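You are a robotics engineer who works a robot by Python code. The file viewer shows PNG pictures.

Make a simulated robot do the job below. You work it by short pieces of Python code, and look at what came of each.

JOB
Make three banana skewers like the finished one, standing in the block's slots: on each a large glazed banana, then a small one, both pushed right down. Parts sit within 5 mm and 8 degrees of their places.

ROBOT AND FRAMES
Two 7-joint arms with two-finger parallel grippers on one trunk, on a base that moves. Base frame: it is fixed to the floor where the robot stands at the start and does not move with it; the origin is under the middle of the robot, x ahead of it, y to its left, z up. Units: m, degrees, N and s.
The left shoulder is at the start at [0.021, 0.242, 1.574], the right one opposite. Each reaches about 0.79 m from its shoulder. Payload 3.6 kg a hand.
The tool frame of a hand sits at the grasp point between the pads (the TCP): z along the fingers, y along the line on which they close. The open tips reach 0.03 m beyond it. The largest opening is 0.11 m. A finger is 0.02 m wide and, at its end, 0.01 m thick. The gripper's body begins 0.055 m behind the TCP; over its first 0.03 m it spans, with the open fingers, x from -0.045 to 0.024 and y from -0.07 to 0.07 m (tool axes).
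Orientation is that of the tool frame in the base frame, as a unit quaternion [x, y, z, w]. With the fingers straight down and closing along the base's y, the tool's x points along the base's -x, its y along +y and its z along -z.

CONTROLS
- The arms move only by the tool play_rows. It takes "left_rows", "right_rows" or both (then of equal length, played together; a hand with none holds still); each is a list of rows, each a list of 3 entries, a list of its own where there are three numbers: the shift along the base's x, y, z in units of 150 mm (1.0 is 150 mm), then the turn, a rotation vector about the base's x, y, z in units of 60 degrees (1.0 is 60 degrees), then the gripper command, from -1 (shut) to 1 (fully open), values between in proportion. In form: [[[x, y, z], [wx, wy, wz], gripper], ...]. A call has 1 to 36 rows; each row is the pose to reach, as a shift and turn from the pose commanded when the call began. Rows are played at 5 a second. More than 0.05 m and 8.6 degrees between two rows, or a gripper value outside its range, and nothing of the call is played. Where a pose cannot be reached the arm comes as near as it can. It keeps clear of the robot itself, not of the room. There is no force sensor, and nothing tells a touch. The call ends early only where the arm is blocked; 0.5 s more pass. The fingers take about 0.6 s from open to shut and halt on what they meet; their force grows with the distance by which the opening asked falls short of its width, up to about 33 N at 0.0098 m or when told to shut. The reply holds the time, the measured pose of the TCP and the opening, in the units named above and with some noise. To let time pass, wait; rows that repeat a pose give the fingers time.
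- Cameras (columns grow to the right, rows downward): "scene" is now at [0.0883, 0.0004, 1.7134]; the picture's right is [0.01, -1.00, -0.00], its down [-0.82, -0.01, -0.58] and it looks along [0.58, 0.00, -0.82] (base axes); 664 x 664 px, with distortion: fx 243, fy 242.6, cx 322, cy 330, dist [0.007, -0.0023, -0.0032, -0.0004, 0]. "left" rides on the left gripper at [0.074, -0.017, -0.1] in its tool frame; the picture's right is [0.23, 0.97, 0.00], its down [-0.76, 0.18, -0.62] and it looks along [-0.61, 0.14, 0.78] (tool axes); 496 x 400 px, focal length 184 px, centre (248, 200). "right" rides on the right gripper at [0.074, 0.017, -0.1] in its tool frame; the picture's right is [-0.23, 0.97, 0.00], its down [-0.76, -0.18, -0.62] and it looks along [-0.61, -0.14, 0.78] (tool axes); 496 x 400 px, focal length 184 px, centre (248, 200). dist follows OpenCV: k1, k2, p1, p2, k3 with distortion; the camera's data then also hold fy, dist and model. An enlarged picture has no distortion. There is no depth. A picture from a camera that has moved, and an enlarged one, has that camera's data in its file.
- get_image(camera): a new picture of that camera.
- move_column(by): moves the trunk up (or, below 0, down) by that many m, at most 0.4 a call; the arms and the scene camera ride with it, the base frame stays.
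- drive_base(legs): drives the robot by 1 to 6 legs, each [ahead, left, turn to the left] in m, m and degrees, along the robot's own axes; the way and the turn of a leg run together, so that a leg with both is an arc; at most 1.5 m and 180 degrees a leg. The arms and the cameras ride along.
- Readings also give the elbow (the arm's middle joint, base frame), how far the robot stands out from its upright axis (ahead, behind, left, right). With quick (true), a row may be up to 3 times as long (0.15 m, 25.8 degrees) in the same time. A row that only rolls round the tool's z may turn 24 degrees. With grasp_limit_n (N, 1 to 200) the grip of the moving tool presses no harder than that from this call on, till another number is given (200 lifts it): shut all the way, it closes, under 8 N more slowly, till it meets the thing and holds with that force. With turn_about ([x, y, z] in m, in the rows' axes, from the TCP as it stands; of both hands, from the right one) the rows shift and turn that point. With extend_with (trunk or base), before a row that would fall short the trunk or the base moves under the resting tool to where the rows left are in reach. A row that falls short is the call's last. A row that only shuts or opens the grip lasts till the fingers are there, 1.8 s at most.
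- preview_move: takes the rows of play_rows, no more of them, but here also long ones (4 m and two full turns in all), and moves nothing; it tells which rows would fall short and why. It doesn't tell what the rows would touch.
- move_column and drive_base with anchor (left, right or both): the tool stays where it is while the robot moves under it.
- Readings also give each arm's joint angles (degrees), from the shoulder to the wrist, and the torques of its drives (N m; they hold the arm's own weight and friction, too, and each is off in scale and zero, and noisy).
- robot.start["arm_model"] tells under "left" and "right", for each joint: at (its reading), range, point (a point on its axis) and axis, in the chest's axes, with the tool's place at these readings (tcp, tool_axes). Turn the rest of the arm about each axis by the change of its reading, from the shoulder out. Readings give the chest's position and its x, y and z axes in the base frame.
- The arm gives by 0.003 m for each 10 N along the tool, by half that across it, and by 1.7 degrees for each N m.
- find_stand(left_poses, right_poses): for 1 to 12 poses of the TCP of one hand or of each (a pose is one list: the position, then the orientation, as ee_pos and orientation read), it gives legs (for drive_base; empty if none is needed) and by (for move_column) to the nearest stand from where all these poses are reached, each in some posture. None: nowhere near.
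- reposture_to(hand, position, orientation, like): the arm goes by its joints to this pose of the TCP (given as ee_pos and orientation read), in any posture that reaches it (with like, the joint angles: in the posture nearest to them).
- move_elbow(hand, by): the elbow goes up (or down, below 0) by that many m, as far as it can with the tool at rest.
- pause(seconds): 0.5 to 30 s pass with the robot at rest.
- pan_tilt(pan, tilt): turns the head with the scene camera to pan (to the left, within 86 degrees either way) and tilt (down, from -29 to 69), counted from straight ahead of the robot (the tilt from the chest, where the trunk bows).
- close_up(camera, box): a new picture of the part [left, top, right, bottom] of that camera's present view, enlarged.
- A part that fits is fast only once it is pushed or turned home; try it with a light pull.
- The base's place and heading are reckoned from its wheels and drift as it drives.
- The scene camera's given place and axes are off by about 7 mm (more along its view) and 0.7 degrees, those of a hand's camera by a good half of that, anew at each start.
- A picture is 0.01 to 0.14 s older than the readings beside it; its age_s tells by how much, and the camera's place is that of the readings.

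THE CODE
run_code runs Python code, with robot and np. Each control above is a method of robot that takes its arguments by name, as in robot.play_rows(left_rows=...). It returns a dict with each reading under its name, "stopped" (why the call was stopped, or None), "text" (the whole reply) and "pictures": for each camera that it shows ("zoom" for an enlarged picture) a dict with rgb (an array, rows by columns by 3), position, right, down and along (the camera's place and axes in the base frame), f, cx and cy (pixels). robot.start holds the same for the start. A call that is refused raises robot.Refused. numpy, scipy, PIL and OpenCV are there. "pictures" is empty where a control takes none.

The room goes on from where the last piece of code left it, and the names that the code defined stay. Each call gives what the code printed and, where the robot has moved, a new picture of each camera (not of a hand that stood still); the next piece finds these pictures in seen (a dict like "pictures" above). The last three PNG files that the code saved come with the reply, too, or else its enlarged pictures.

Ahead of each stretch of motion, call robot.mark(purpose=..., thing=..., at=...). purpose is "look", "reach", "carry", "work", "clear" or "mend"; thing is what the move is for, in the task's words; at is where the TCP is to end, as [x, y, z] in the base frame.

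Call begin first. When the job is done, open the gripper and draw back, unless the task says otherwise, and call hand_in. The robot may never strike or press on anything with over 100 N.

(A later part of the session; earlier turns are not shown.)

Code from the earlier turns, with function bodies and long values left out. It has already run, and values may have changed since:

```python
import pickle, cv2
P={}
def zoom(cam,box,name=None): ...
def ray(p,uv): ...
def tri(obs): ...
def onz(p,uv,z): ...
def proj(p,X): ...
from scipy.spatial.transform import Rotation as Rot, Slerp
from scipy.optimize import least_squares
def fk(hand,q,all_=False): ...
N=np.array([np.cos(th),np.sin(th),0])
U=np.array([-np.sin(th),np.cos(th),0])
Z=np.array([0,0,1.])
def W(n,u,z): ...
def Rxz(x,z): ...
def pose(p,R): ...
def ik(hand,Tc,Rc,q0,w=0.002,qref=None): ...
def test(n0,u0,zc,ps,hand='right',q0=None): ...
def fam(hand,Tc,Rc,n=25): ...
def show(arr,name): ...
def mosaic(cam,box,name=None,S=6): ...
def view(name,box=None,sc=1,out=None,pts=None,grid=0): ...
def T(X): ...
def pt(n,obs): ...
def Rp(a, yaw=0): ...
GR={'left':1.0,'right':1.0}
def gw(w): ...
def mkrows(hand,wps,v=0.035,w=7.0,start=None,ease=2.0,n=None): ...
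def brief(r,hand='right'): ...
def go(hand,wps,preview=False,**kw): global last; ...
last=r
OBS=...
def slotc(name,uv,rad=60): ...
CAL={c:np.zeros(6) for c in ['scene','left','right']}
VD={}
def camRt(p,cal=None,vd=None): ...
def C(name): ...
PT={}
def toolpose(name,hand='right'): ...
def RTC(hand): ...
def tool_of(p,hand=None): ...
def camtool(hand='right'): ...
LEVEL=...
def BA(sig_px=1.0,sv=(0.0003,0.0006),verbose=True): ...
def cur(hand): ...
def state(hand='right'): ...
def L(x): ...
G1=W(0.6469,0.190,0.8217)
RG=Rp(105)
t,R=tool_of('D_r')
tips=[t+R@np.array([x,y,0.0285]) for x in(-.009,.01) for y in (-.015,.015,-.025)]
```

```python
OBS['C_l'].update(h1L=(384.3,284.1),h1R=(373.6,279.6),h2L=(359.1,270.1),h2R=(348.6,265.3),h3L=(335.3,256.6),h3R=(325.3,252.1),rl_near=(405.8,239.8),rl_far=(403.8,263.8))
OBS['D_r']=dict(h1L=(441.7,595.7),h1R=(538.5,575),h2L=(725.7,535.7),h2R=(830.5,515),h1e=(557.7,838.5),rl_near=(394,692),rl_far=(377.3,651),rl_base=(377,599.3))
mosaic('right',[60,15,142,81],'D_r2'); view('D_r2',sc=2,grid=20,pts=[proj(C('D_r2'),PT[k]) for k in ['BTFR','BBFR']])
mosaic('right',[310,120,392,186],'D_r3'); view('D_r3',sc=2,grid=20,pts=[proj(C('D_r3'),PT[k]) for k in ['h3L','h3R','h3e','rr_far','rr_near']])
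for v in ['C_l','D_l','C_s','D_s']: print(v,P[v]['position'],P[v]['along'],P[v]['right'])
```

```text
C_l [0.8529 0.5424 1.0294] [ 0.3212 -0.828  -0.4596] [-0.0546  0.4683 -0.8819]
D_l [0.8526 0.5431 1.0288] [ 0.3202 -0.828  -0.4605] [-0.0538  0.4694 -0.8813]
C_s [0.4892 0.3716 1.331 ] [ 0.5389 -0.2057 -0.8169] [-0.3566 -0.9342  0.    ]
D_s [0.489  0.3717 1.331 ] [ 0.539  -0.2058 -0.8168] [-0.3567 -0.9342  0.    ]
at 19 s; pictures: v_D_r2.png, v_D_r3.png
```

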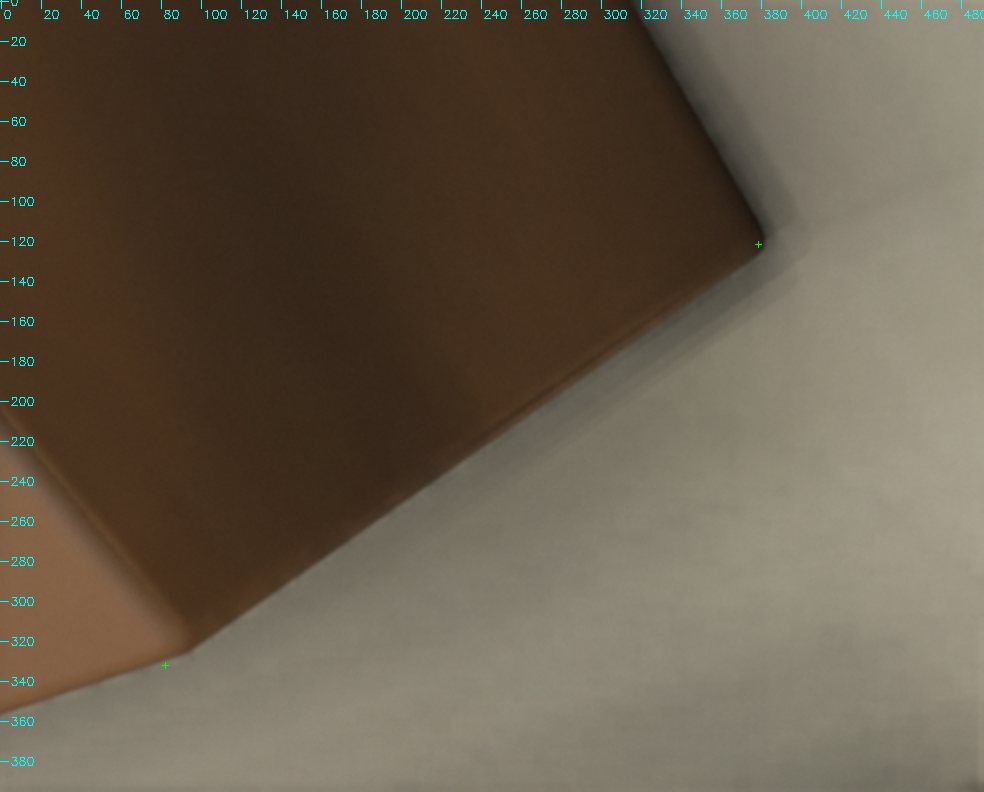

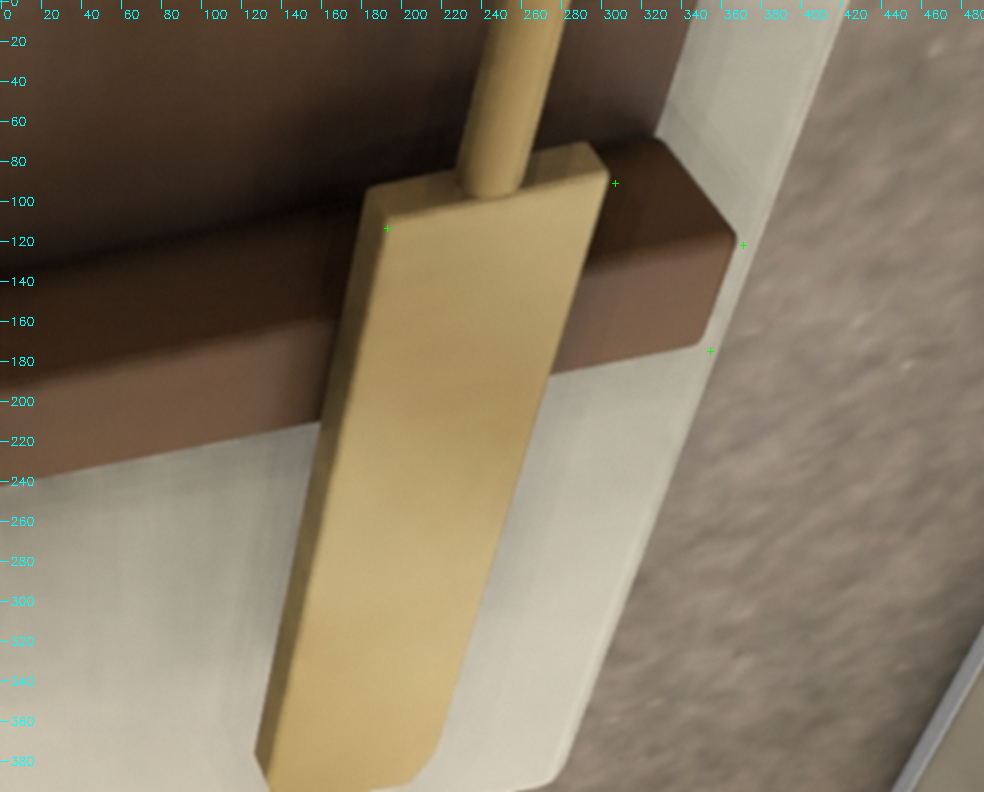

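```python
def conv(a,b,uv): return (uv[0]-P[a]['cx']+P[b]['cx'],uv[1]-P[a]['cy']+P[b]['cy'])
for k,uv in dict(BTFR=(94,325.5),BBFR=(383.5,122)).items(): OBS['D_r'][k]=conv('D_r2','D_r',uv)
for k,uv in dict(h3L=(192,109),h3R=(304,87),rr_far=(368.5,117),rr_near=(350,171)).items(): OBS['D_r'][k]=conv('D_r3','D_r',uv)
BA(verbose=2,sv=(0.0005,0.001))
```

```text
scene [-3.65 -3.79  0.77] [-0.19  0.44 -0.12] sd [1.67 1.84 1.36] [0.12 0.13 0.13]
left [-1.47 -3.43 -5.73] [0.2  0.11 0.16] sd [1.13 1.35 1.  ] [0.13 0.08 0.1 ]
right [-2.94  4.2  -0.6 ] [ 0.24 -0.14 -0.22] sd [0.76 1.06 1.03] [0.08 0.13 0.11]
B_s rms 0.98 worst BTFL [ 0.1 -2. ] vd [ 0.01 -0.07 -0.08] [ 0.005 -0.016  0.003]
C_s rms 0.62 worst rl_far [-0.7  1. ] vd [-0.03  0.05  0.09] [-0.006  0.019 -0.004]
A_r rms 1.07 worst h2e [-2.9  0.5] vd [ 0.05  0.18 -0.16] [ 0.009  0.034 -0.029]
B_r rms 0.76 worst h3L [-0.3  1.3] vd [-0.07 -0.08  0.26] [-0.013  0.002 -0.009]
C_r rms 0.93 worst h3L [ 1.9 -0.2] vd [-0.02 -0.27  0.3 ] [ 0.009 -0.048  0.03 ]
A_l rms 0.41 worst s3 [ 0.6 -0.2] vd [-0.11 -0.08 -0.16] [ 0.015 -0.034 -0.001]
B_l rms 0.97 worst BTFL [ 1.3 -1.8] vd [-0.18 -0.29 -0.2 ] [ 0.029 -0.031 -0.039]
C_l rms 1.0 worst BTBR [ 0.9 -1.5] vd [0.27 0.33 0.3 ] [-0.042  0.078  0.043]
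D_r rms 0.5 worst h1e [-0.9 -0.4] vd [ 0.    0.23 -0.42] [-0.     0.007  0.004]
BBFL [0.7299 0.5544 0.7803] [0.8  0.73 1.33]
BBFR [0.7298 0.245  0.7802] [0.5  0.61 1.32]
BTBL [0.828  0.5547 0.8343] [0.83 0.94 1.3 ]
BTBR [0.8289 0.2449 0.8343] [0.59 0.88 1.3 ]
BTFL [0.7294 0.5543 0.8343] [0.77 0.75 1.3 ]
BTFR [0.7297 0.2451 0.8343] [0.49 0.61 1.3 ]
h1L [0.6401 0.1966 0.8012] [0.5  0.47 1.34]
h1R [0.64   0.1825 0.8012] [0.52 0.48 1.34]
h1e [0.5793 0.1897 0.8013] [0.51 0.46 1.35]
h2L [0.6401 0.1565 0.8013] [0.56 0.49 1.34]
h2R [0.6399 0.1425 0.8014] [0.59 0.5  1.35]
h2e [0.5792 0.1494 0.8008] [0.58 0.51 1.39]
h3L [0.6402 0.1165 0.8012] [0.64 0.52 1.35]
h3R [0.6399 0.1026 0.8013] [0.67 0.53 1.35]
h3e [0.5793 0.1095 0.8013] [0.65 0.53 1.4 ]
rl_base [0.6287 0.2094 0.785 ] [0.5  0.47 1.38]
rl_far [0.6286 0.2094 0.7971] [0.49 0.47 1.35]
rl_near [0.6195 0.2093 0.7971] [0.49 0.46 1.35]
rr_far [0.6289 0.0898 0.797 ] [0.71 0.54 1.35]
rr_near [0.6196 0.0896 0.797 ] [0.71 0.54 1.35]
s0 [0.7792 0.5081 0.8343] [0.71 0.81 1.29]
s1 [0.7793 0.4356 0.8345] [0.59 0.76 1.3 ]
s2 [0.7793 0.3634 0.8345] [0.53 0.75 1.3 ]
s3 [0.7793 0.2912 0.8345] [0.52 0.77 1.3 ]
t0 [0.7825 0.5079 1.0294] [0.84 0.94 1.32]
t1 [0.8142 0.1894 0.8001] [0.88 1.28 1.82]
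t2 [0.8144 0.149  0.8001] [0.92 1.41 1.85]
t3 [0.8143 0.1093 0.8002] [0.81 1.14 1.55]
at 19 s; pictures: none, as the robot has not moved
```

```python
def tool_ray(name,uv,ref=None):
    t,R=tool_of(name); p=P[name]; Rc_,oc=camRt(p); d=Rc_@np.array([(uv[0]-p['cx'])/p['f'],(uv[1]-p['cy'])/p['f'],1]); d/=np.linalg.norm(d)
    return R.T@(oc-t),R.T@d
def tri_rays(rs):
    A=np.zeros((3,3)); b=np.zeros(3)
    for o,d in rs: M=np.eye(3)-np.outer(d,d); A+=M; b+=M@o
    X=np.linalg.solve(A,b); return X,[round(float(np.linalg.norm(np.cross(X-o,d))*1e3),2) for o,d in rs]
for s,a,b in [(-1,(371/.6,189/.6),(361,615)),(1,(881/.6,80/.6),(603,563))]:
    o1,d1=tool_ray('C_rf',a); o2,d2=tool_ray('D_r',b)
    X,e=tri_rays([(o1-[0,s*0.055,0],d1),(o2-[0,s*0.01515,0],d2)]); print(s,X*1e3,e)
# fingertip corners from outside, in the pose that the right camera's own fit gives
def tool_fit(name):
    p=P[name]; R1,o1=camRt(p,vd=VD.get(name)); R0,o0=camRt(p); t,R=tool_of(name); D=R1@R0.T; return o1+D@(t-o0),D@R
VD['D_s']=VD['C_s']; VD['D_l']=VD['C_l']
t,R=tool_fit('D_r'); print(T(t))
for nm,ob in dict(px=[('D_s',(90+567/5,220+207/5)),('D_r',(603,563))],mx=[('D_s',(90+671/5,220+372/5)),('D_l',(220+360/6,200+270/6))]).items():
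    X,e=tri([(C(v),uv) for v,uv in ob]); print(nm,T(X),R.T@(X-t)*1e3,e)
```

```text
-1 [10.717  -0.3739 27.8172] [0.01, 0.01]
1 [10.5288  1.1263 28.4268] [0.03, 0.03]
[0.646  0.1901 0.8425]
px [0.6485 0.1736 0.8119] [10.1437 16.4014 29.0286] [0.0001, 0.0001]
mx [0.6291 0.1734 0.8163] [-9.7559 16.687  29.6428] [0.0006, 0.0006]
at 19 s; pictures: none, as the robot has not moved
```

```python
def grip(hand,g,limit=None):
    global last
    kw={} if limit is None else dict(grasp_limit_n=limit)
    r=robot.play_rows(**{hand+'_rows':[[[0,0,0],[0,0,0],float(g)]]},**kw); last=r; GR[hand]=g; brief(r,hand); return r
G1=W(0.6473,0.190,0.8208)
robot.mark(purpose="reach",thing="first skewer",at=L(G1))
go('right',[(G1,RG,gw(0.026))],v=0.012,w=5,ease=1.5); t,R=state()
corner=T(t+R@[-0.0095,0,0.0288]); print('corner',corner)
if corner[0]>0.6292 and 0.792<corner[2]<0.798:
    grip('right',-1,limit=22); state()
mosaic('right',[205,90,287,220],'E_r'); mosaic('scene',[430,300,520,385],'E_s'); mosaic('left',[180,30,262,96],'E_l')
view('E_r');view('E_s',sc=2);view('E_l',sc=2)
```

```text
t 20.7 stopped None tcp [0.6478 0.1904 0.8223] x [ 0.9655  0.0002 -0.2606] z [-0.2606 -0.0002 -0.9655] w 0.0263 q [60.5, 45.5, -63.6, 76.5, 112.3, -117.9, -113.1] tau [16.41, 3.79, 5.87, 1.94, -0.12, -0.05, -0.14] chest [0.2123 0.5267 1.194 ]
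cam-tool [0.6481 0.1881 0.8214] x [ 0.9645 -0.0009 -0.2642] y [-0.0005 -1.      0.0016] z [-0.2642 -0.0014 -0.9645]
corner [0.6313 0.1881 0.7961]
t 22.1 stopped None tcp [0.6478 0.19   0.8219] x [ 0.9643  0.0004 -0.2647] z [-0.2647  0.001  -0.9643] w 0.0133 q [60.5, 45.4, -63.6, 76.3, 112.4, -117.9, -113.2] tau [16.66, 3.91, 5.37, 2.32, -0.13, -0.17, -0.12] chest [0.212  0.5267 1.1941]
cam-tool [0.648  0.1876 0.821 ] x [ 0.9641 -0.0014 -0.2656] y [-0.001  -1.      0.0017] z [-0.2656 -0.0013 -0.9641]
at 22 s; pictures: scene, right, v_E_r.png, v_E_s.png, v_E_l.png
```

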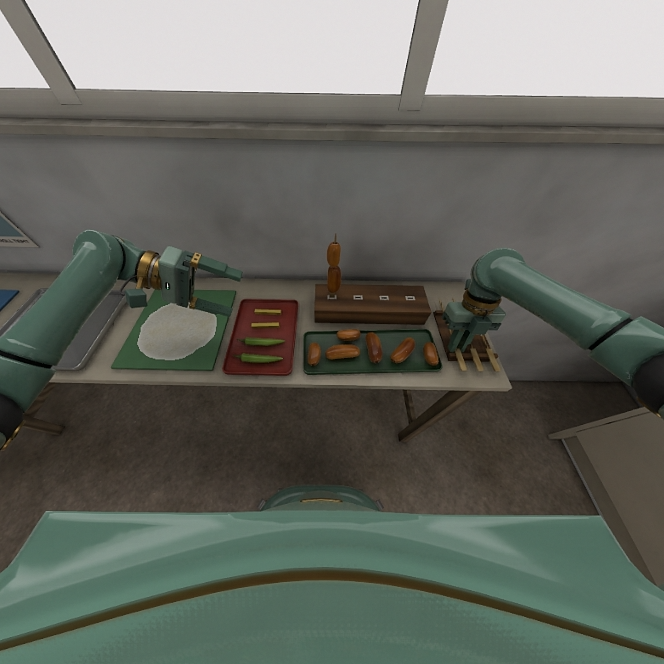

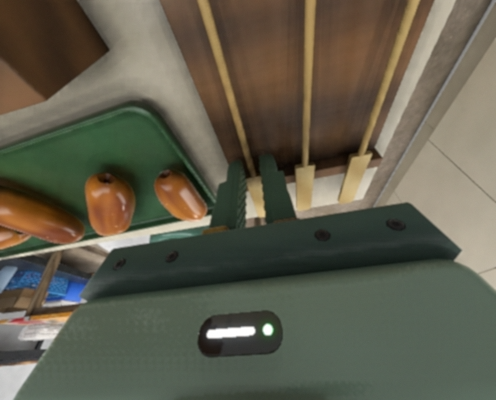

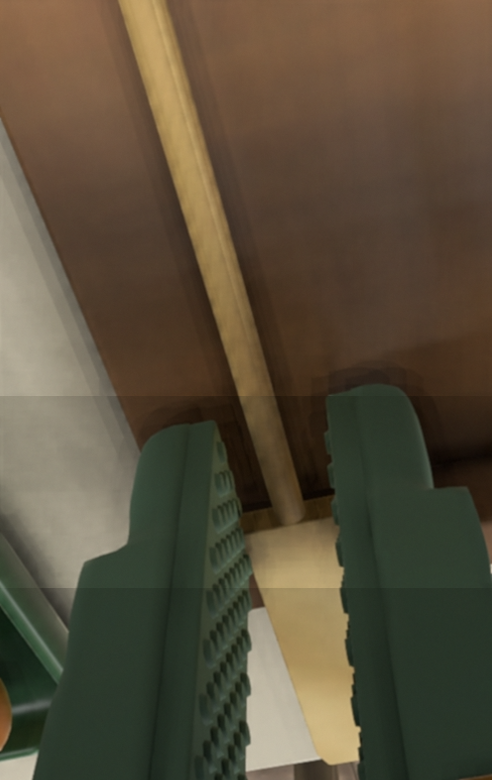

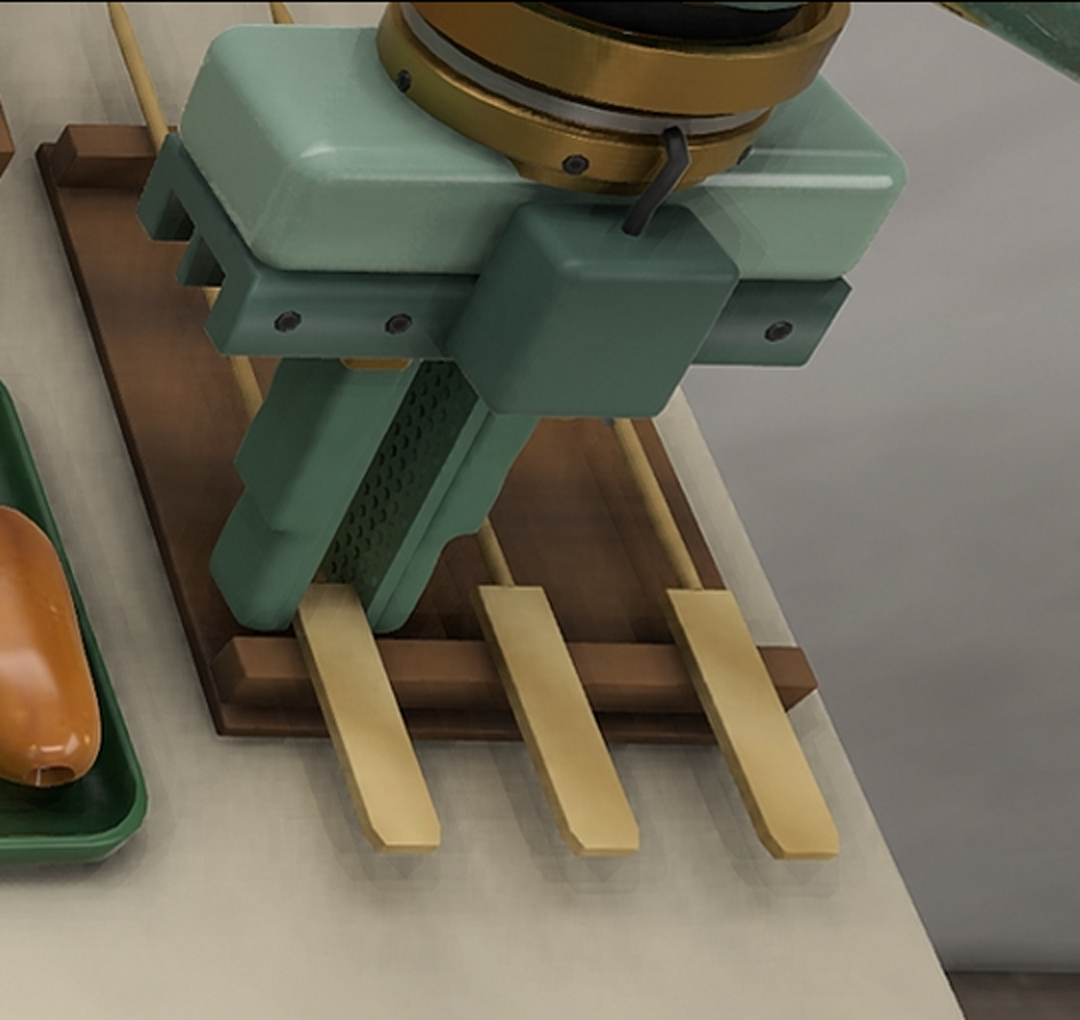

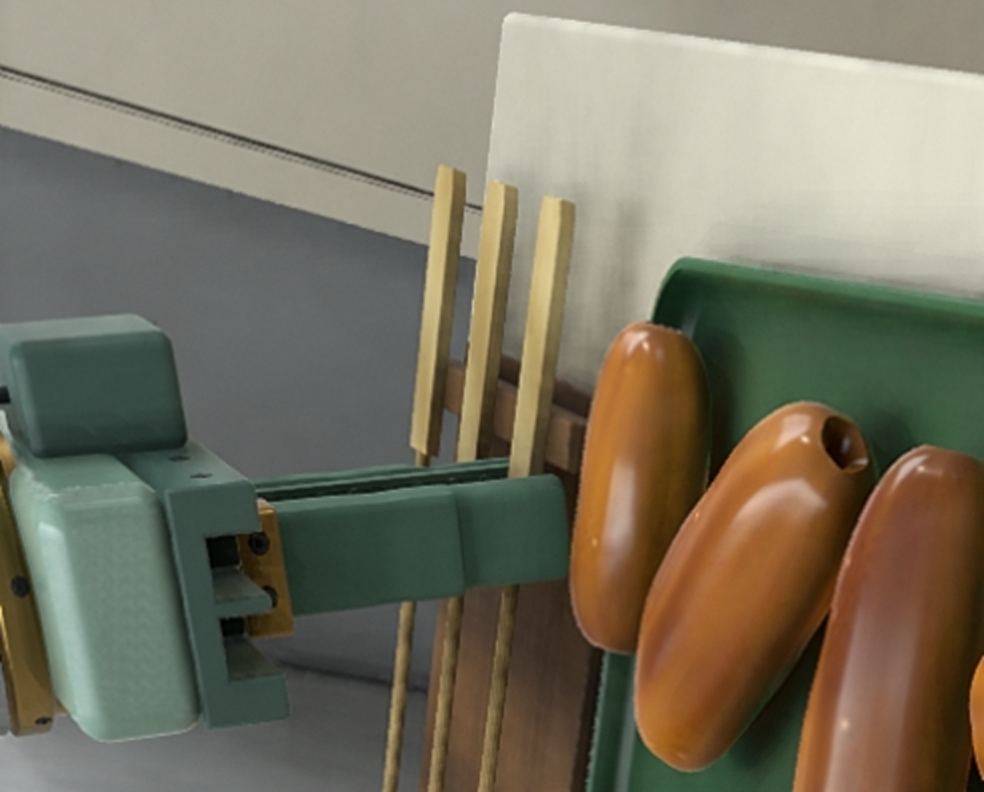

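```python
def cur(hand):
    t,R=camtool(hand); t2=np.array(last[hand+'_ee_pos']); R2=Rot.from_quat(last[hand+'_orientation']).as_matrix()
    return (t+t2)/2, Rot.from_matrix(np.array([R,R2])).mean().as_matrix()
t,R=cur('right'); print(T(t))
tg=W(T(t)[0],0.190,t[2]); END=R.T@(W(0.5793,0.1897,0.7993)-tg); RS=R.T@np.column_stack([N,U,Z]); print(END)
Rins=np.column_stack([Z,U,-N])@RS.T; print(T(Rins[:,2]),T(Rins[:,1]))
pre=PT['s1']+Z*0.008-Rins@END; print(T(pre))
wps=[(W(0.650,0.195,0.87),Rp(102),-1),(W(0.675,0.29,0.935),Rp(62),-1),(W(0.735,0.41,0.94),Rp(23),-1),(pre+Z*0.012,Rins,-1),(pre,Rins,-1)]
path=go('right',wps,preview=True,v=0.03,w=6.5)
for p,R_ in path: print(T(p),T(p+R_@END),T(p+R_@(END+RS[:,0]*0.235)),T(p+R_@[-0.045,0,-0.055])[2])
```

```text
[0.6479 0.1888 0.8215]
[-0.0603  0.0003  0.0396]
[ 0.9642 -0.0002 -0.2652] [-0.0003 -1.     -0.0005]
[0.7571 0.4359 0.9111]
18 rows: every row is in reach
[0.6481 0.1892 0.8288] [0.5796 0.1889 0.8061] [0.8146 0.1889 0.8079] 0.8935142733510931
[0.6488 0.1913 0.8506] [0.5809 0.1909 0.8263] [0.8158 0.191  0.8336] 0.9146091119270691
[0.6506 0.197  0.8753] [0.5844 0.1967 0.8468] [0.8184 0.1968 0.8689] 0.9372638784570431
[0.653  0.2064 0.8908] [0.5904 0.2061 0.8552] [0.8204 0.2062 0.903 ] 0.9485611534196843
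[0.6562 0.2198 0.9046] [0.5979 0.2195 0.8622] [0.8213 0.2196 0.9351] 0.9574023459850988
[0.6601 0.236  0.9162] [0.6067 0.2357 0.8677] [0.8208 0.2358 0.9647] 0.9634947330942455
[0.6645 0.2539 0.9254] [0.6169 0.2535 0.8713] [0.8189 0.2536 0.9913] 0.9665534089921756
[0.6695 0.2722 0.9318] [0.6281 0.2719 0.8728] [0.8157 0.272  1.0143] 0.9663004634115383
[0.675  0.2899 0.935 ] [0.6403 0.2896 0.8718] [0.8112 0.2897 1.0331] 0.9624640746654868
[0.6814 0.3076 0.9364] [0.6538 0.3073 0.8698] [0.8059 0.3074 1.0489] 0.9564834852796926
[0.6892 0.3264 0.9376] [0.6692 0.3261 0.8683] [0.8006 0.3262 1.0631] 0.9500566451759254
[0.6983 0.3461 0.9386] [0.6861 0.3458 0.8675] [0.7953 0.3459 1.0756] 0.9432568439300114
[0.7087 0.3663 0.9393] [0.7044 0.3659 0.8674] [0.79   0.366  1.0862] 0.9361591740574035
[0.7202 0.3865 0.9398] [0.7238 0.3862 0.8678] [0.7848 0.3863 1.0947] 0.9288394202735129
[0.7327 0.4066 0.94  ] [0.7442 0.4062 0.8688] [0.7799 0.4064 1.1011] 0.9213728999695955
[0.7496 0.4277 0.9337] [0.7676 0.4274 0.8639] [0.7817 0.4275 1.0985] 0.9088386328187161
[0.7571 0.4359 0.9184] [0.7793 0.4356 0.8498] [0.7793 0.4356 1.0848] 0.8895886292728055
[0.7571 0.4359 0.9111] [0.7793 0.4356 0.8425] [0.7793 0.4356 1.0775] 0.8822590792419245
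at 22 s; pictures: scene
```

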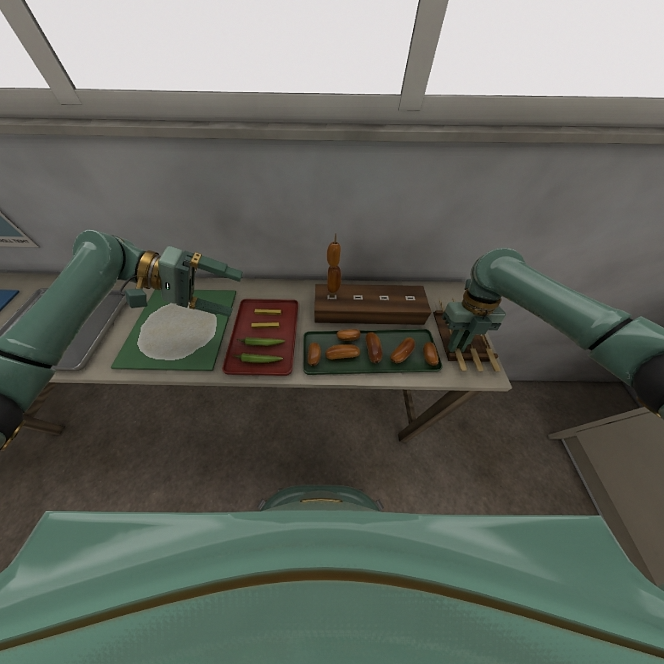

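```python
robot.mark(purpose="carry",thing="first skewer",at=L(pre-Z*0.048))
go('right',wps,v=0.03,w=6.5,start=(tg,R),ease=2.5); state(); print(T(last['right_elbow']))
mosaic('right',[205,150,287,230],'F_r'); mosaic('scene',[305,200,440,330],'F_s'); mosaic('left',[100,90,295,205],'F_l')
view('F_r',sc=2);view('F_s');view('F_l')
```

```text
t 26.4 stopped None tcp [0.7575 0.4355 0.9123] x [ 0.2647 -0.0033  0.9643] z [ 0.9643 -0.0034 -0.2647] w 0.0133 q [51.6, 25.3, -73.6, 98.4, -1.9, -81.3, -72.4] tau [15.95, 0.53, 5.14, 5.12, -0.81, -0.23, -0.08] chest [0.2123 0.5267 1.194 ]
cam-tool [0.7564 0.4371 0.9119] x [ 0.2668 -0.0043  0.9637] y [-0.0059 -1.     -0.0028] z [ 0.9637 -0.005  -0.2668]
[0.4469 0.1783 0.9875]
at 26 s; pictures: scene, right, v_F_r.png, v_F_s.png, v_F_l.png
```

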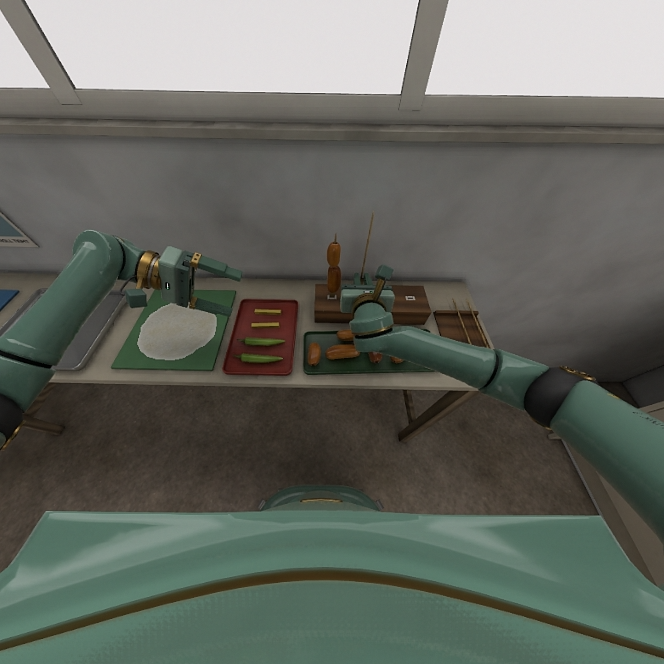

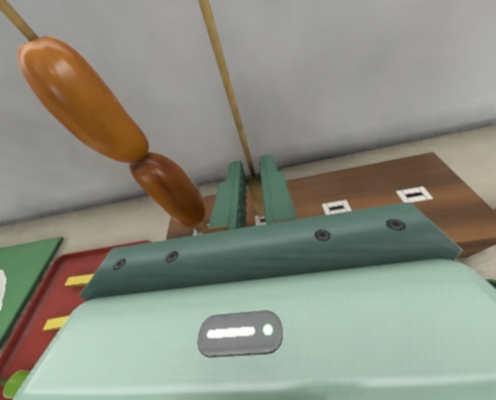

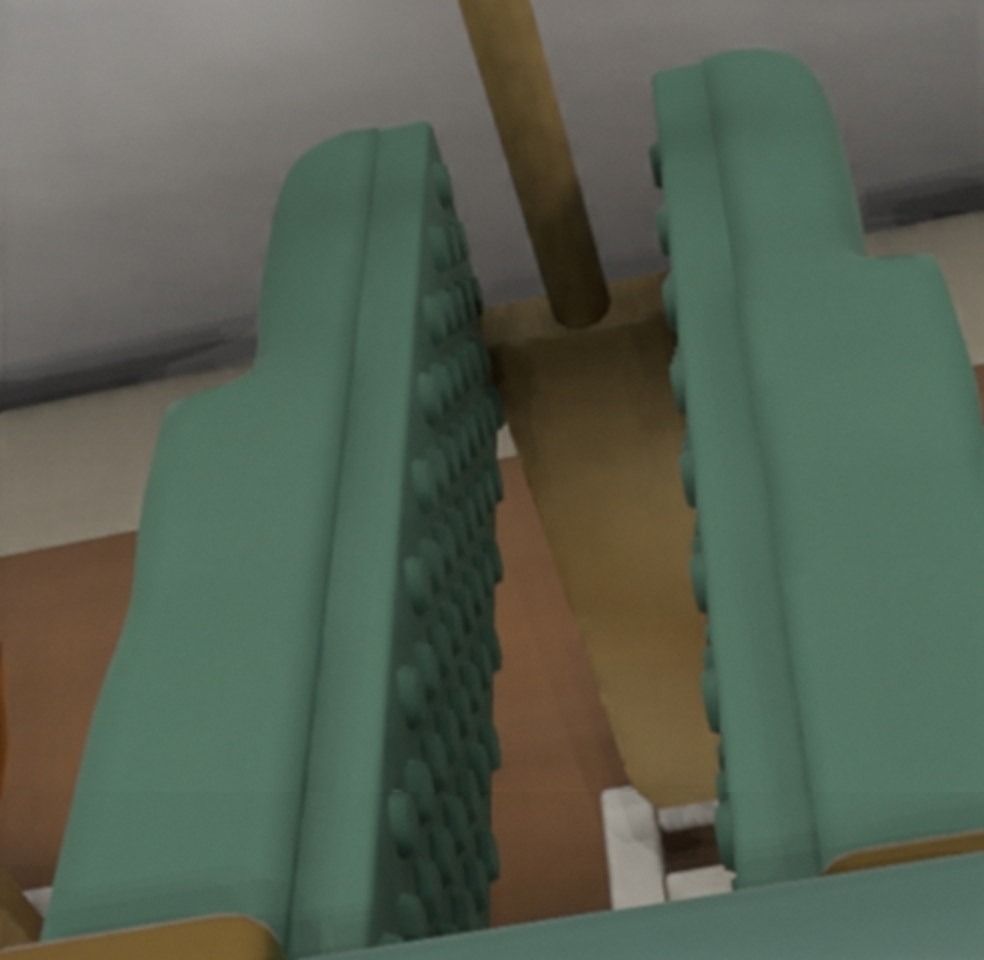

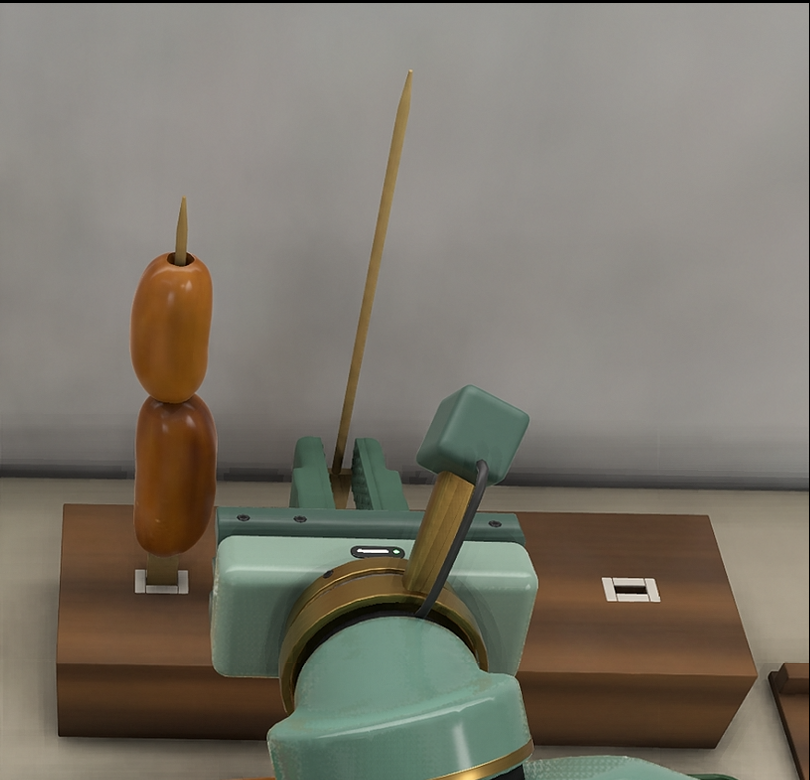

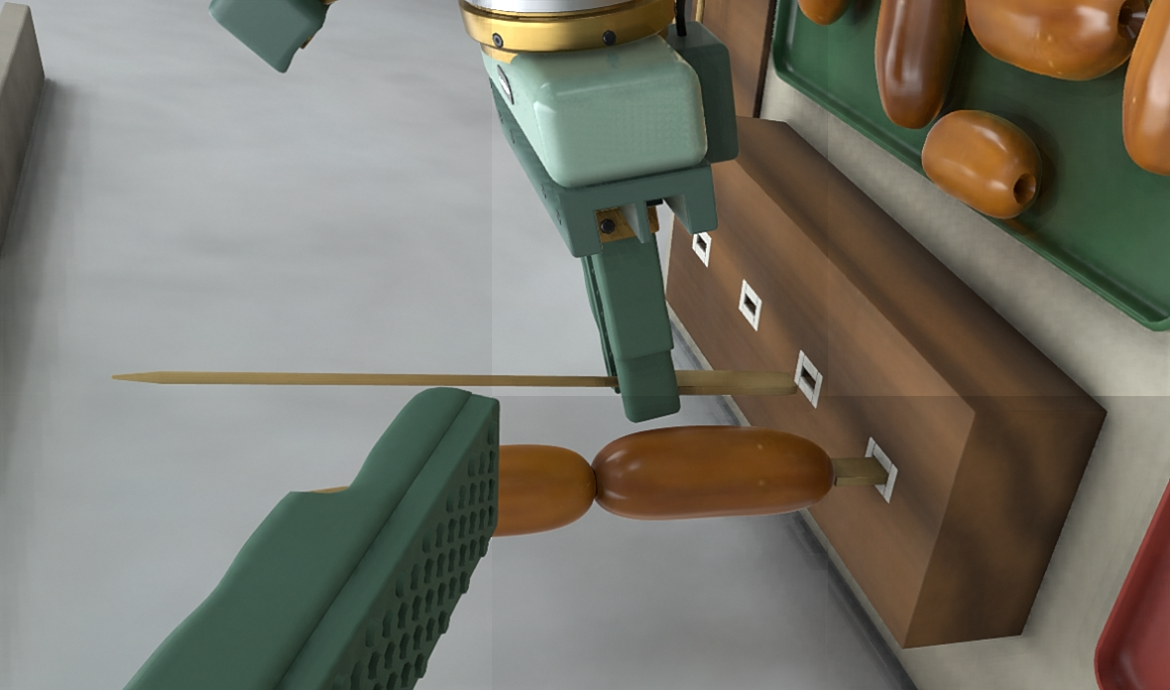

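```python
def tmatch(ref,new,keys=None,rad=16,srch=14,thr=0.9):
    out={}; A=cv2.cvtColor(P[ref]['rgb'],cv2.COLOR_RGB2GRAY).astype(np.float32); Bm=cv2.cvtColor(P[new]['rgb'],cv2.COLOR_RGB2GRAY).astype(np.float32)
    for k,uv in OBS[ref].items():
        if keys and k not in keys: continue
        x,y=int(round(uv[0])),int(round(uv[1])); g=conv(ref,new,(x,y)); gx,gy=int(round(g[0])),int(round(g[1])); m=rad+srch
        if min(x,y)<rad or x+rad>=A.shape[1] or y+rad>=A.shape[0] or min(gx,gy)<m or gx+m>=Bm.shape[1] or gy+m>=Bm.shape[0]: continue
        r_=cv2.matchTemplate(Bm[gy-m:gy+m+1,gx-m:gx+m+1],A[y-rad:y+rad+1,x-rad:x+rad+1],cv2.TM_CCOEFF_NORMED)
        j,i=np.unravel_index(r_.argmax(),r_.shape)
        if r_.max()<thr or min(i,j)==0 or max(i,j)==2*srch: continue
        dx=0.5*(r_[j,i-1]-r_[j,i+1])/(r_[j,i-1]-2*r_[j,i]+r_[j,i+1]); dy=0.5*(r_[j-1,i]-r_[j+1,i])/(r_[j-1,i]-2*r_[j,i]+r_[j+1,i])
        out[k]=(gx+i-srch+dx+uv[0]-x,gy+j-srch+dy+uv[1]-y)
    return out
STAT=['BTBL','BTBR','BTFL','BTFR','BBFL','BBFR','s0','s1','s2','s3','t0','rl_far','rl_near','rr_far','rr_near']
def register(new,ref=None,verbose=True):
    """static camera: keep the reference view's fitted pose, turned by the picture's shift"""
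    ref=ref or {'left':'C_l','scene':'C_s'}[P[new]['cam']]
    m=tmatch(ref,new,STAT,thr=0.93); R0,o0=camRt(P[ref],vd=VD[ref]); p=P[new]
    ks=list(m); X=np.array([PT[k] for k in ks])
    tgt=np.array([np.array(conv(ref,new,proj(C(ref),PT[k])))+np.array(m[k])-np.array(conv(ref,new,OBS[ref][k])) for k in ks])
    def f(x):
        d=(X-o0-x[:3])@(R0@Rot.from_rotvec(x[3:]).as_matrix()); return np.r_[((d[:,:2]/d[:,2:]*p['f']+[p['cx'],p['cy']])-tgt).ravel()/0.3,x[:3]/0.0005,x[3:]/0.003]
    s=least_squares(f,np.zeros(6),x_scale=1e-3,loss='soft_l1'); R1=R0@Rot.from_rotvec(s.x[3:]).as_matrix(); o1=o0+s.x[:3]
    Rg,og=camRt(p,np.zeros(6)); VD[new]=np.r_[Rg.T@(o1-og),Rot.from_matrix(Rg.T@R1).as_rotvec()]-CAL[p['cam']]
    if verbose: print(new,ks,'res',np.round(np.abs(s.fun[:-6]).max()*0.3,2),'moved',np.round(s.x[:3]*1e3,2),np.round(np.degrees(s.x[3:]),3))
register('F_l'); register('F_s')
mosaic('right',[150,140,496,245],'F_r2')
view('F_r2',box=[900,0,1900,520],sc=1.3,grid=50,pts=[proj(C('F_r2'),PT[k]) for k in ['s2','s3','BTBR']])
def slotpts(k,dz=0,a=0.0024,b=0.0074): return [PT[k]+N*i*a+U*j*b+Z*dz for i in(-1,1) for j in(-1,1)]
view('F_l',box=[740,335,840,420],sc=10,grid=10,pts=[proj(C('F_l'),x) for x in slotpts('s1')],out='v_a')
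view('F_r',box=[270,350,400,470],sc=8,grid=10,pts=[proj(C('F_r'),x) for x in slotpts('s1')],out='v_b')
```

```text
F_l ['BTBL', 'BTFL', 'BBFL', 'BBFR', 's2', 's1', 's0'] res 0.33 moved [-0.56 -0.17  0.  ] [-0.039  0.106 -0.01 ]
F_s ['BTBL', 'BTBR', 'BTFL', 'BTFR', 'BBFL', 'BBFR', 's0', 's3'] res 0.23 moved [-0.19  0.14 -0.01] [ 0.016  0.001 -0.023]
at 26 s; pictures: v_F_r2.png, v_a.png, v_b.png
```

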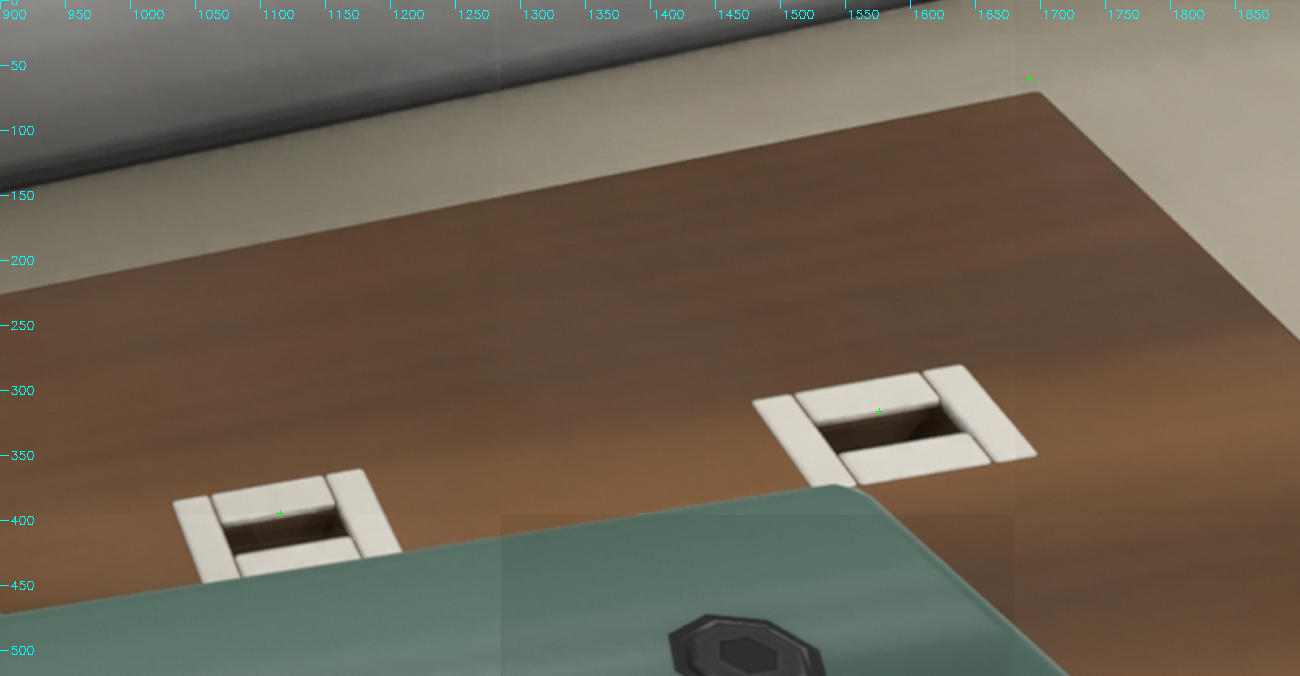

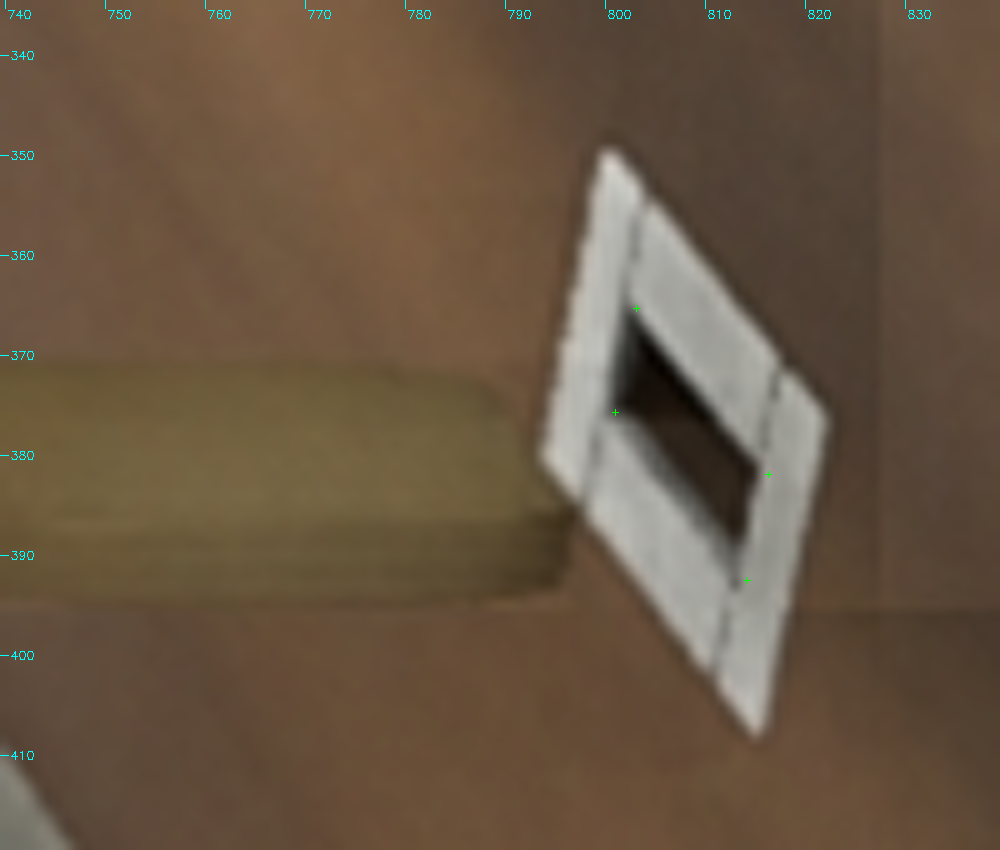

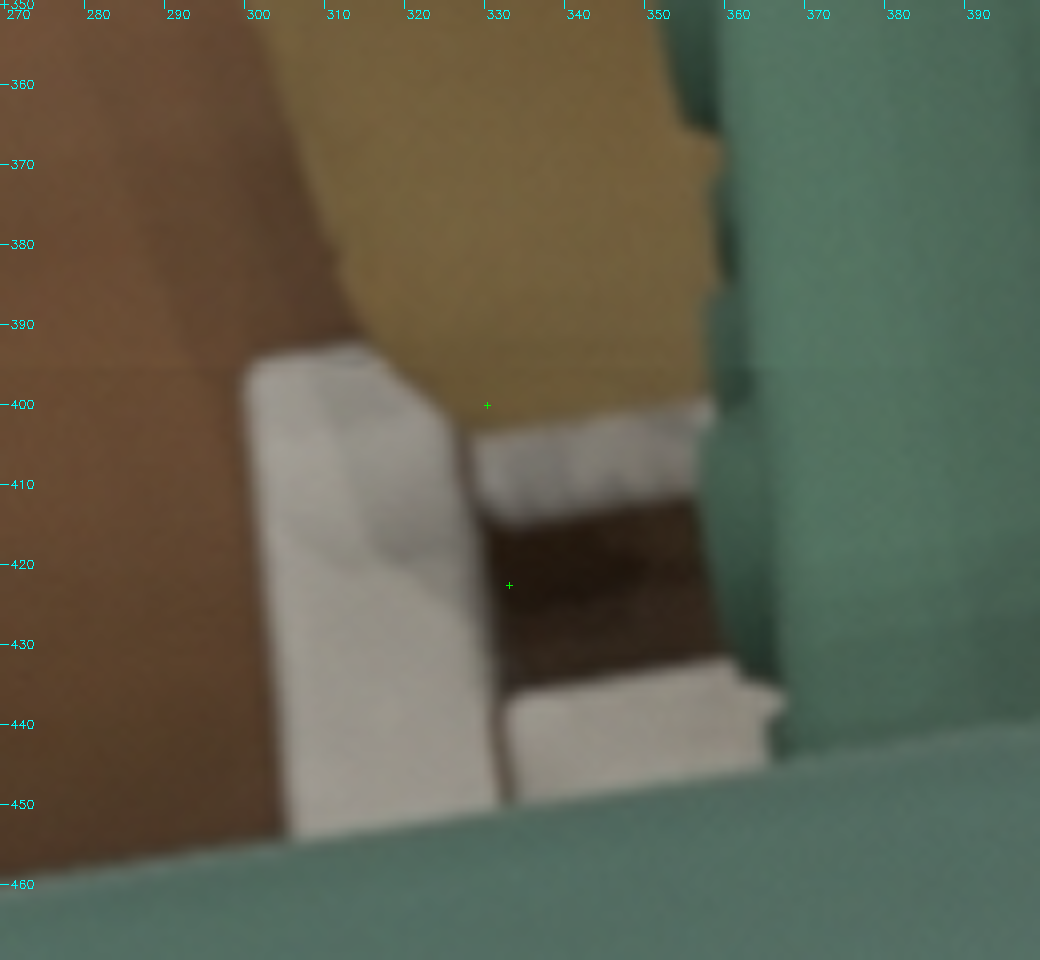

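```python
from scipy.ndimage import map_coordinates, gaussian_filter1d
def projs(p,X):
    d=(np.atleast_2d(X)-p['position'])@np.column_stack([p['right'],p['down'],p['along']]); return d[:,:2]/d[:,2:]*p['f']+[p['cx'],p['cy']]
def profile(name,uv,nrm,half,al=2):
    im=P[name]['rgb']; ts=np.arange(-half,half+.01,0.25); tg=np.array([-nrm[1],nrm[0]])
    pts=uv+ts[:,None,None]*nrm+np.arange(-al,al+1)[None,:,None]*tg
    if pts.min()<1 or pts[...,0].max()>im.shape[1]-2 or pts[...,1].max()>im.shape[0]-2: return None,None
    x0,y0=int(pts[...,0].min())-1,int(pts[...,1].min())-1; sub=im[y0:int(pts[...,1].max())+3,x0:int(pts[...,0].max())+3].astype(np.float32)
    return ts,np.stack([map_coordinates(sub[...,c],[pts[...,1]-y0,pts[...,0]-x0],order=1).mean(1) for c in range(3)],1)
def green(c): return c[...,1]>c[...,0]+8
def find_edge(name,uv,nrm,half,mode='any',ming=3):
    ts,pr=profile(name,uv,nrm,half+3)
    if ts is None: return None
    g=gaussian_filter1d(pr,3,axis=0,order=1)*4
    s={'any':np.linalg.norm(g,axis=1),'white':-g[:,2],'yel':-(g[:,1]-g[:,2]+0.5*(g[:,1]-g[:,0]))*2,'lum':-g.mean(1),'ban':-(g[:,0]-g[:,2])}[mode]   # nrm points out of the thing
    s=np.where(np.abs(ts)<=half,s,-1); i=s.argmax()
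    if s[i]<ming or abs(ts[i])>half-0.3: return None
    if mode!='ban' and green(pr[max(0,i-12):i+13]).any(): return None
    dd=0.5*(s[i-1]-s[i+1])/(s[i-1]-2*s[i]+s[i+1]); return uv+nrm*(ts[i]+dd*0.25)
def frame_edges(k):
    c=PT[k]; out=[]; a,b=0.0073,0.0123
    for sg in(-1,1):
        for u_ in np.linspace(-0.011,0.011,10): out.append((c+N*sg*a+U*u_,U,N*sg))
        for n_ in np.linspace(-0.006,0.006,7): out.append((c+U*sg*b+N*n_,N,U*sg))
    for sg in(-1,1):
        for n_ in np.linspace(-0.001,0.001,2): out.append((c+U*sg*0.0073+N*n_,N,-U*sg))
    for u_ in np.linspace(-0.006,0.006,6): out.append((c-N*0.0023+U*u_,U,N))
    return out
def edge_meas(name,p,samples,half,mode,ming=3):
    out=[]
    for X,tg,nr in samples:
        a,b,c=projs(p,[X,X+tg*1e-3,X+nr*1e-3]); t=(b-a)/np.linalg.norm(b-a); n_=np.array([-t[1],t[0]]); n_*=np.sign(n_@(c-a))
        e=find_edge(name,a,n_,half,mode,ming)
        if e is not None: out.append((X,n_,e))
    return out
def setpose(name,R1,o1):
    Rg,og=camRt(P[name],np.zeros(6)); VD[name]=np.r_[Rg.T@(o1-og),Rot.from_matrix(Rg.T@R1).as_rotvec()]-CAL[P[name]['cam']]
def reg_slots(name,slots,extra={},halves=(16,5,3),sp=0.0015,sr=0.002):
    p=P[name]; R0,o0=camRt(p,vd=VD.get(name)); x=np.zeros(6)
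    for h in halves:
        ms=[m for k in slots for m in edge_meas(name,C(name),frame_edges(k),h,'white',8)]
        X=np.array([m[0] for m in ms]+[PT[k] for k in extra]); nn=np.array([m[1] for m in ms]); e=np.array([m[2] for m in ms]); ex=np.array(list(extra.values())).reshape(-1,2)
        def f(x):
            d=(X-o0-x[:3])@(R0@Rot.from_rotvec(x[3:]).as_matrix()); uv=d[:,:2]/d[:,2:]*p['f']+[p['cx'],p['cy']]
            return np.r_[((uv[:len(ms)]-e)*nn).sum(1)/1.0,(uv[len(ms):]-ex).ravel()/1.0,x[:3]/sp,x[3:]/sr]
        s=least_squares(f,x,x_scale=1e-3,loss='cauchy' if h<10 else 'soft_l1',f_scale=1.5); x=s.x; setpose(name,R0@Rot.from_rotvec(x[3:]).as_matrix(),o0+x[:3])
    print(name,len(ms),'edges, median res',np.round(np.median(np.abs(s.fun[:len(ms)])),2),'moved',np.round(T(x[:3])*1e3,2),np.round(np.degrees(x[3:]),3))
VD.pop('F_r2',None)
reg_slots('F_r2',['s1','s2','s3'],extra={'BTBR':(1699.6,69.6)})
view('F_r2',box=[560,380,800,560],sc=4,pts=[proj(C('F_r2'),e[0]) for e in frame_edges('s1')],out='v_a')
view('F_r2',box=[1000,250,1720,480],sc=2,pts=[proj(C('F_r2'),e[0]) for k in('s2','s3') for e in frame_edges(k)],out='v_b')
reg_slots('F_l',['s1','s2','s0'],halves=(3,2),sp=0.0003,sr=0.001)
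view('F_l',box=[720,260,920,520],sc=4,pts=[proj(C('F_l'),e[0]) for k in('s2','s1','s0') for e in frame_edges(k)],out='v_c')
```

```text
F_r2 84 edges, median res 0.33 moved [ 3.29  0.14 -0.79] [0.025 0.194 0.036]
F_l 124 edges, median res 0.15 moved [-0.58  1.4  -0.1 ] [-0.007 -0.006 -0.099]
at 26 s; pictures: v_a.png, v_b.png, v_c.png
```

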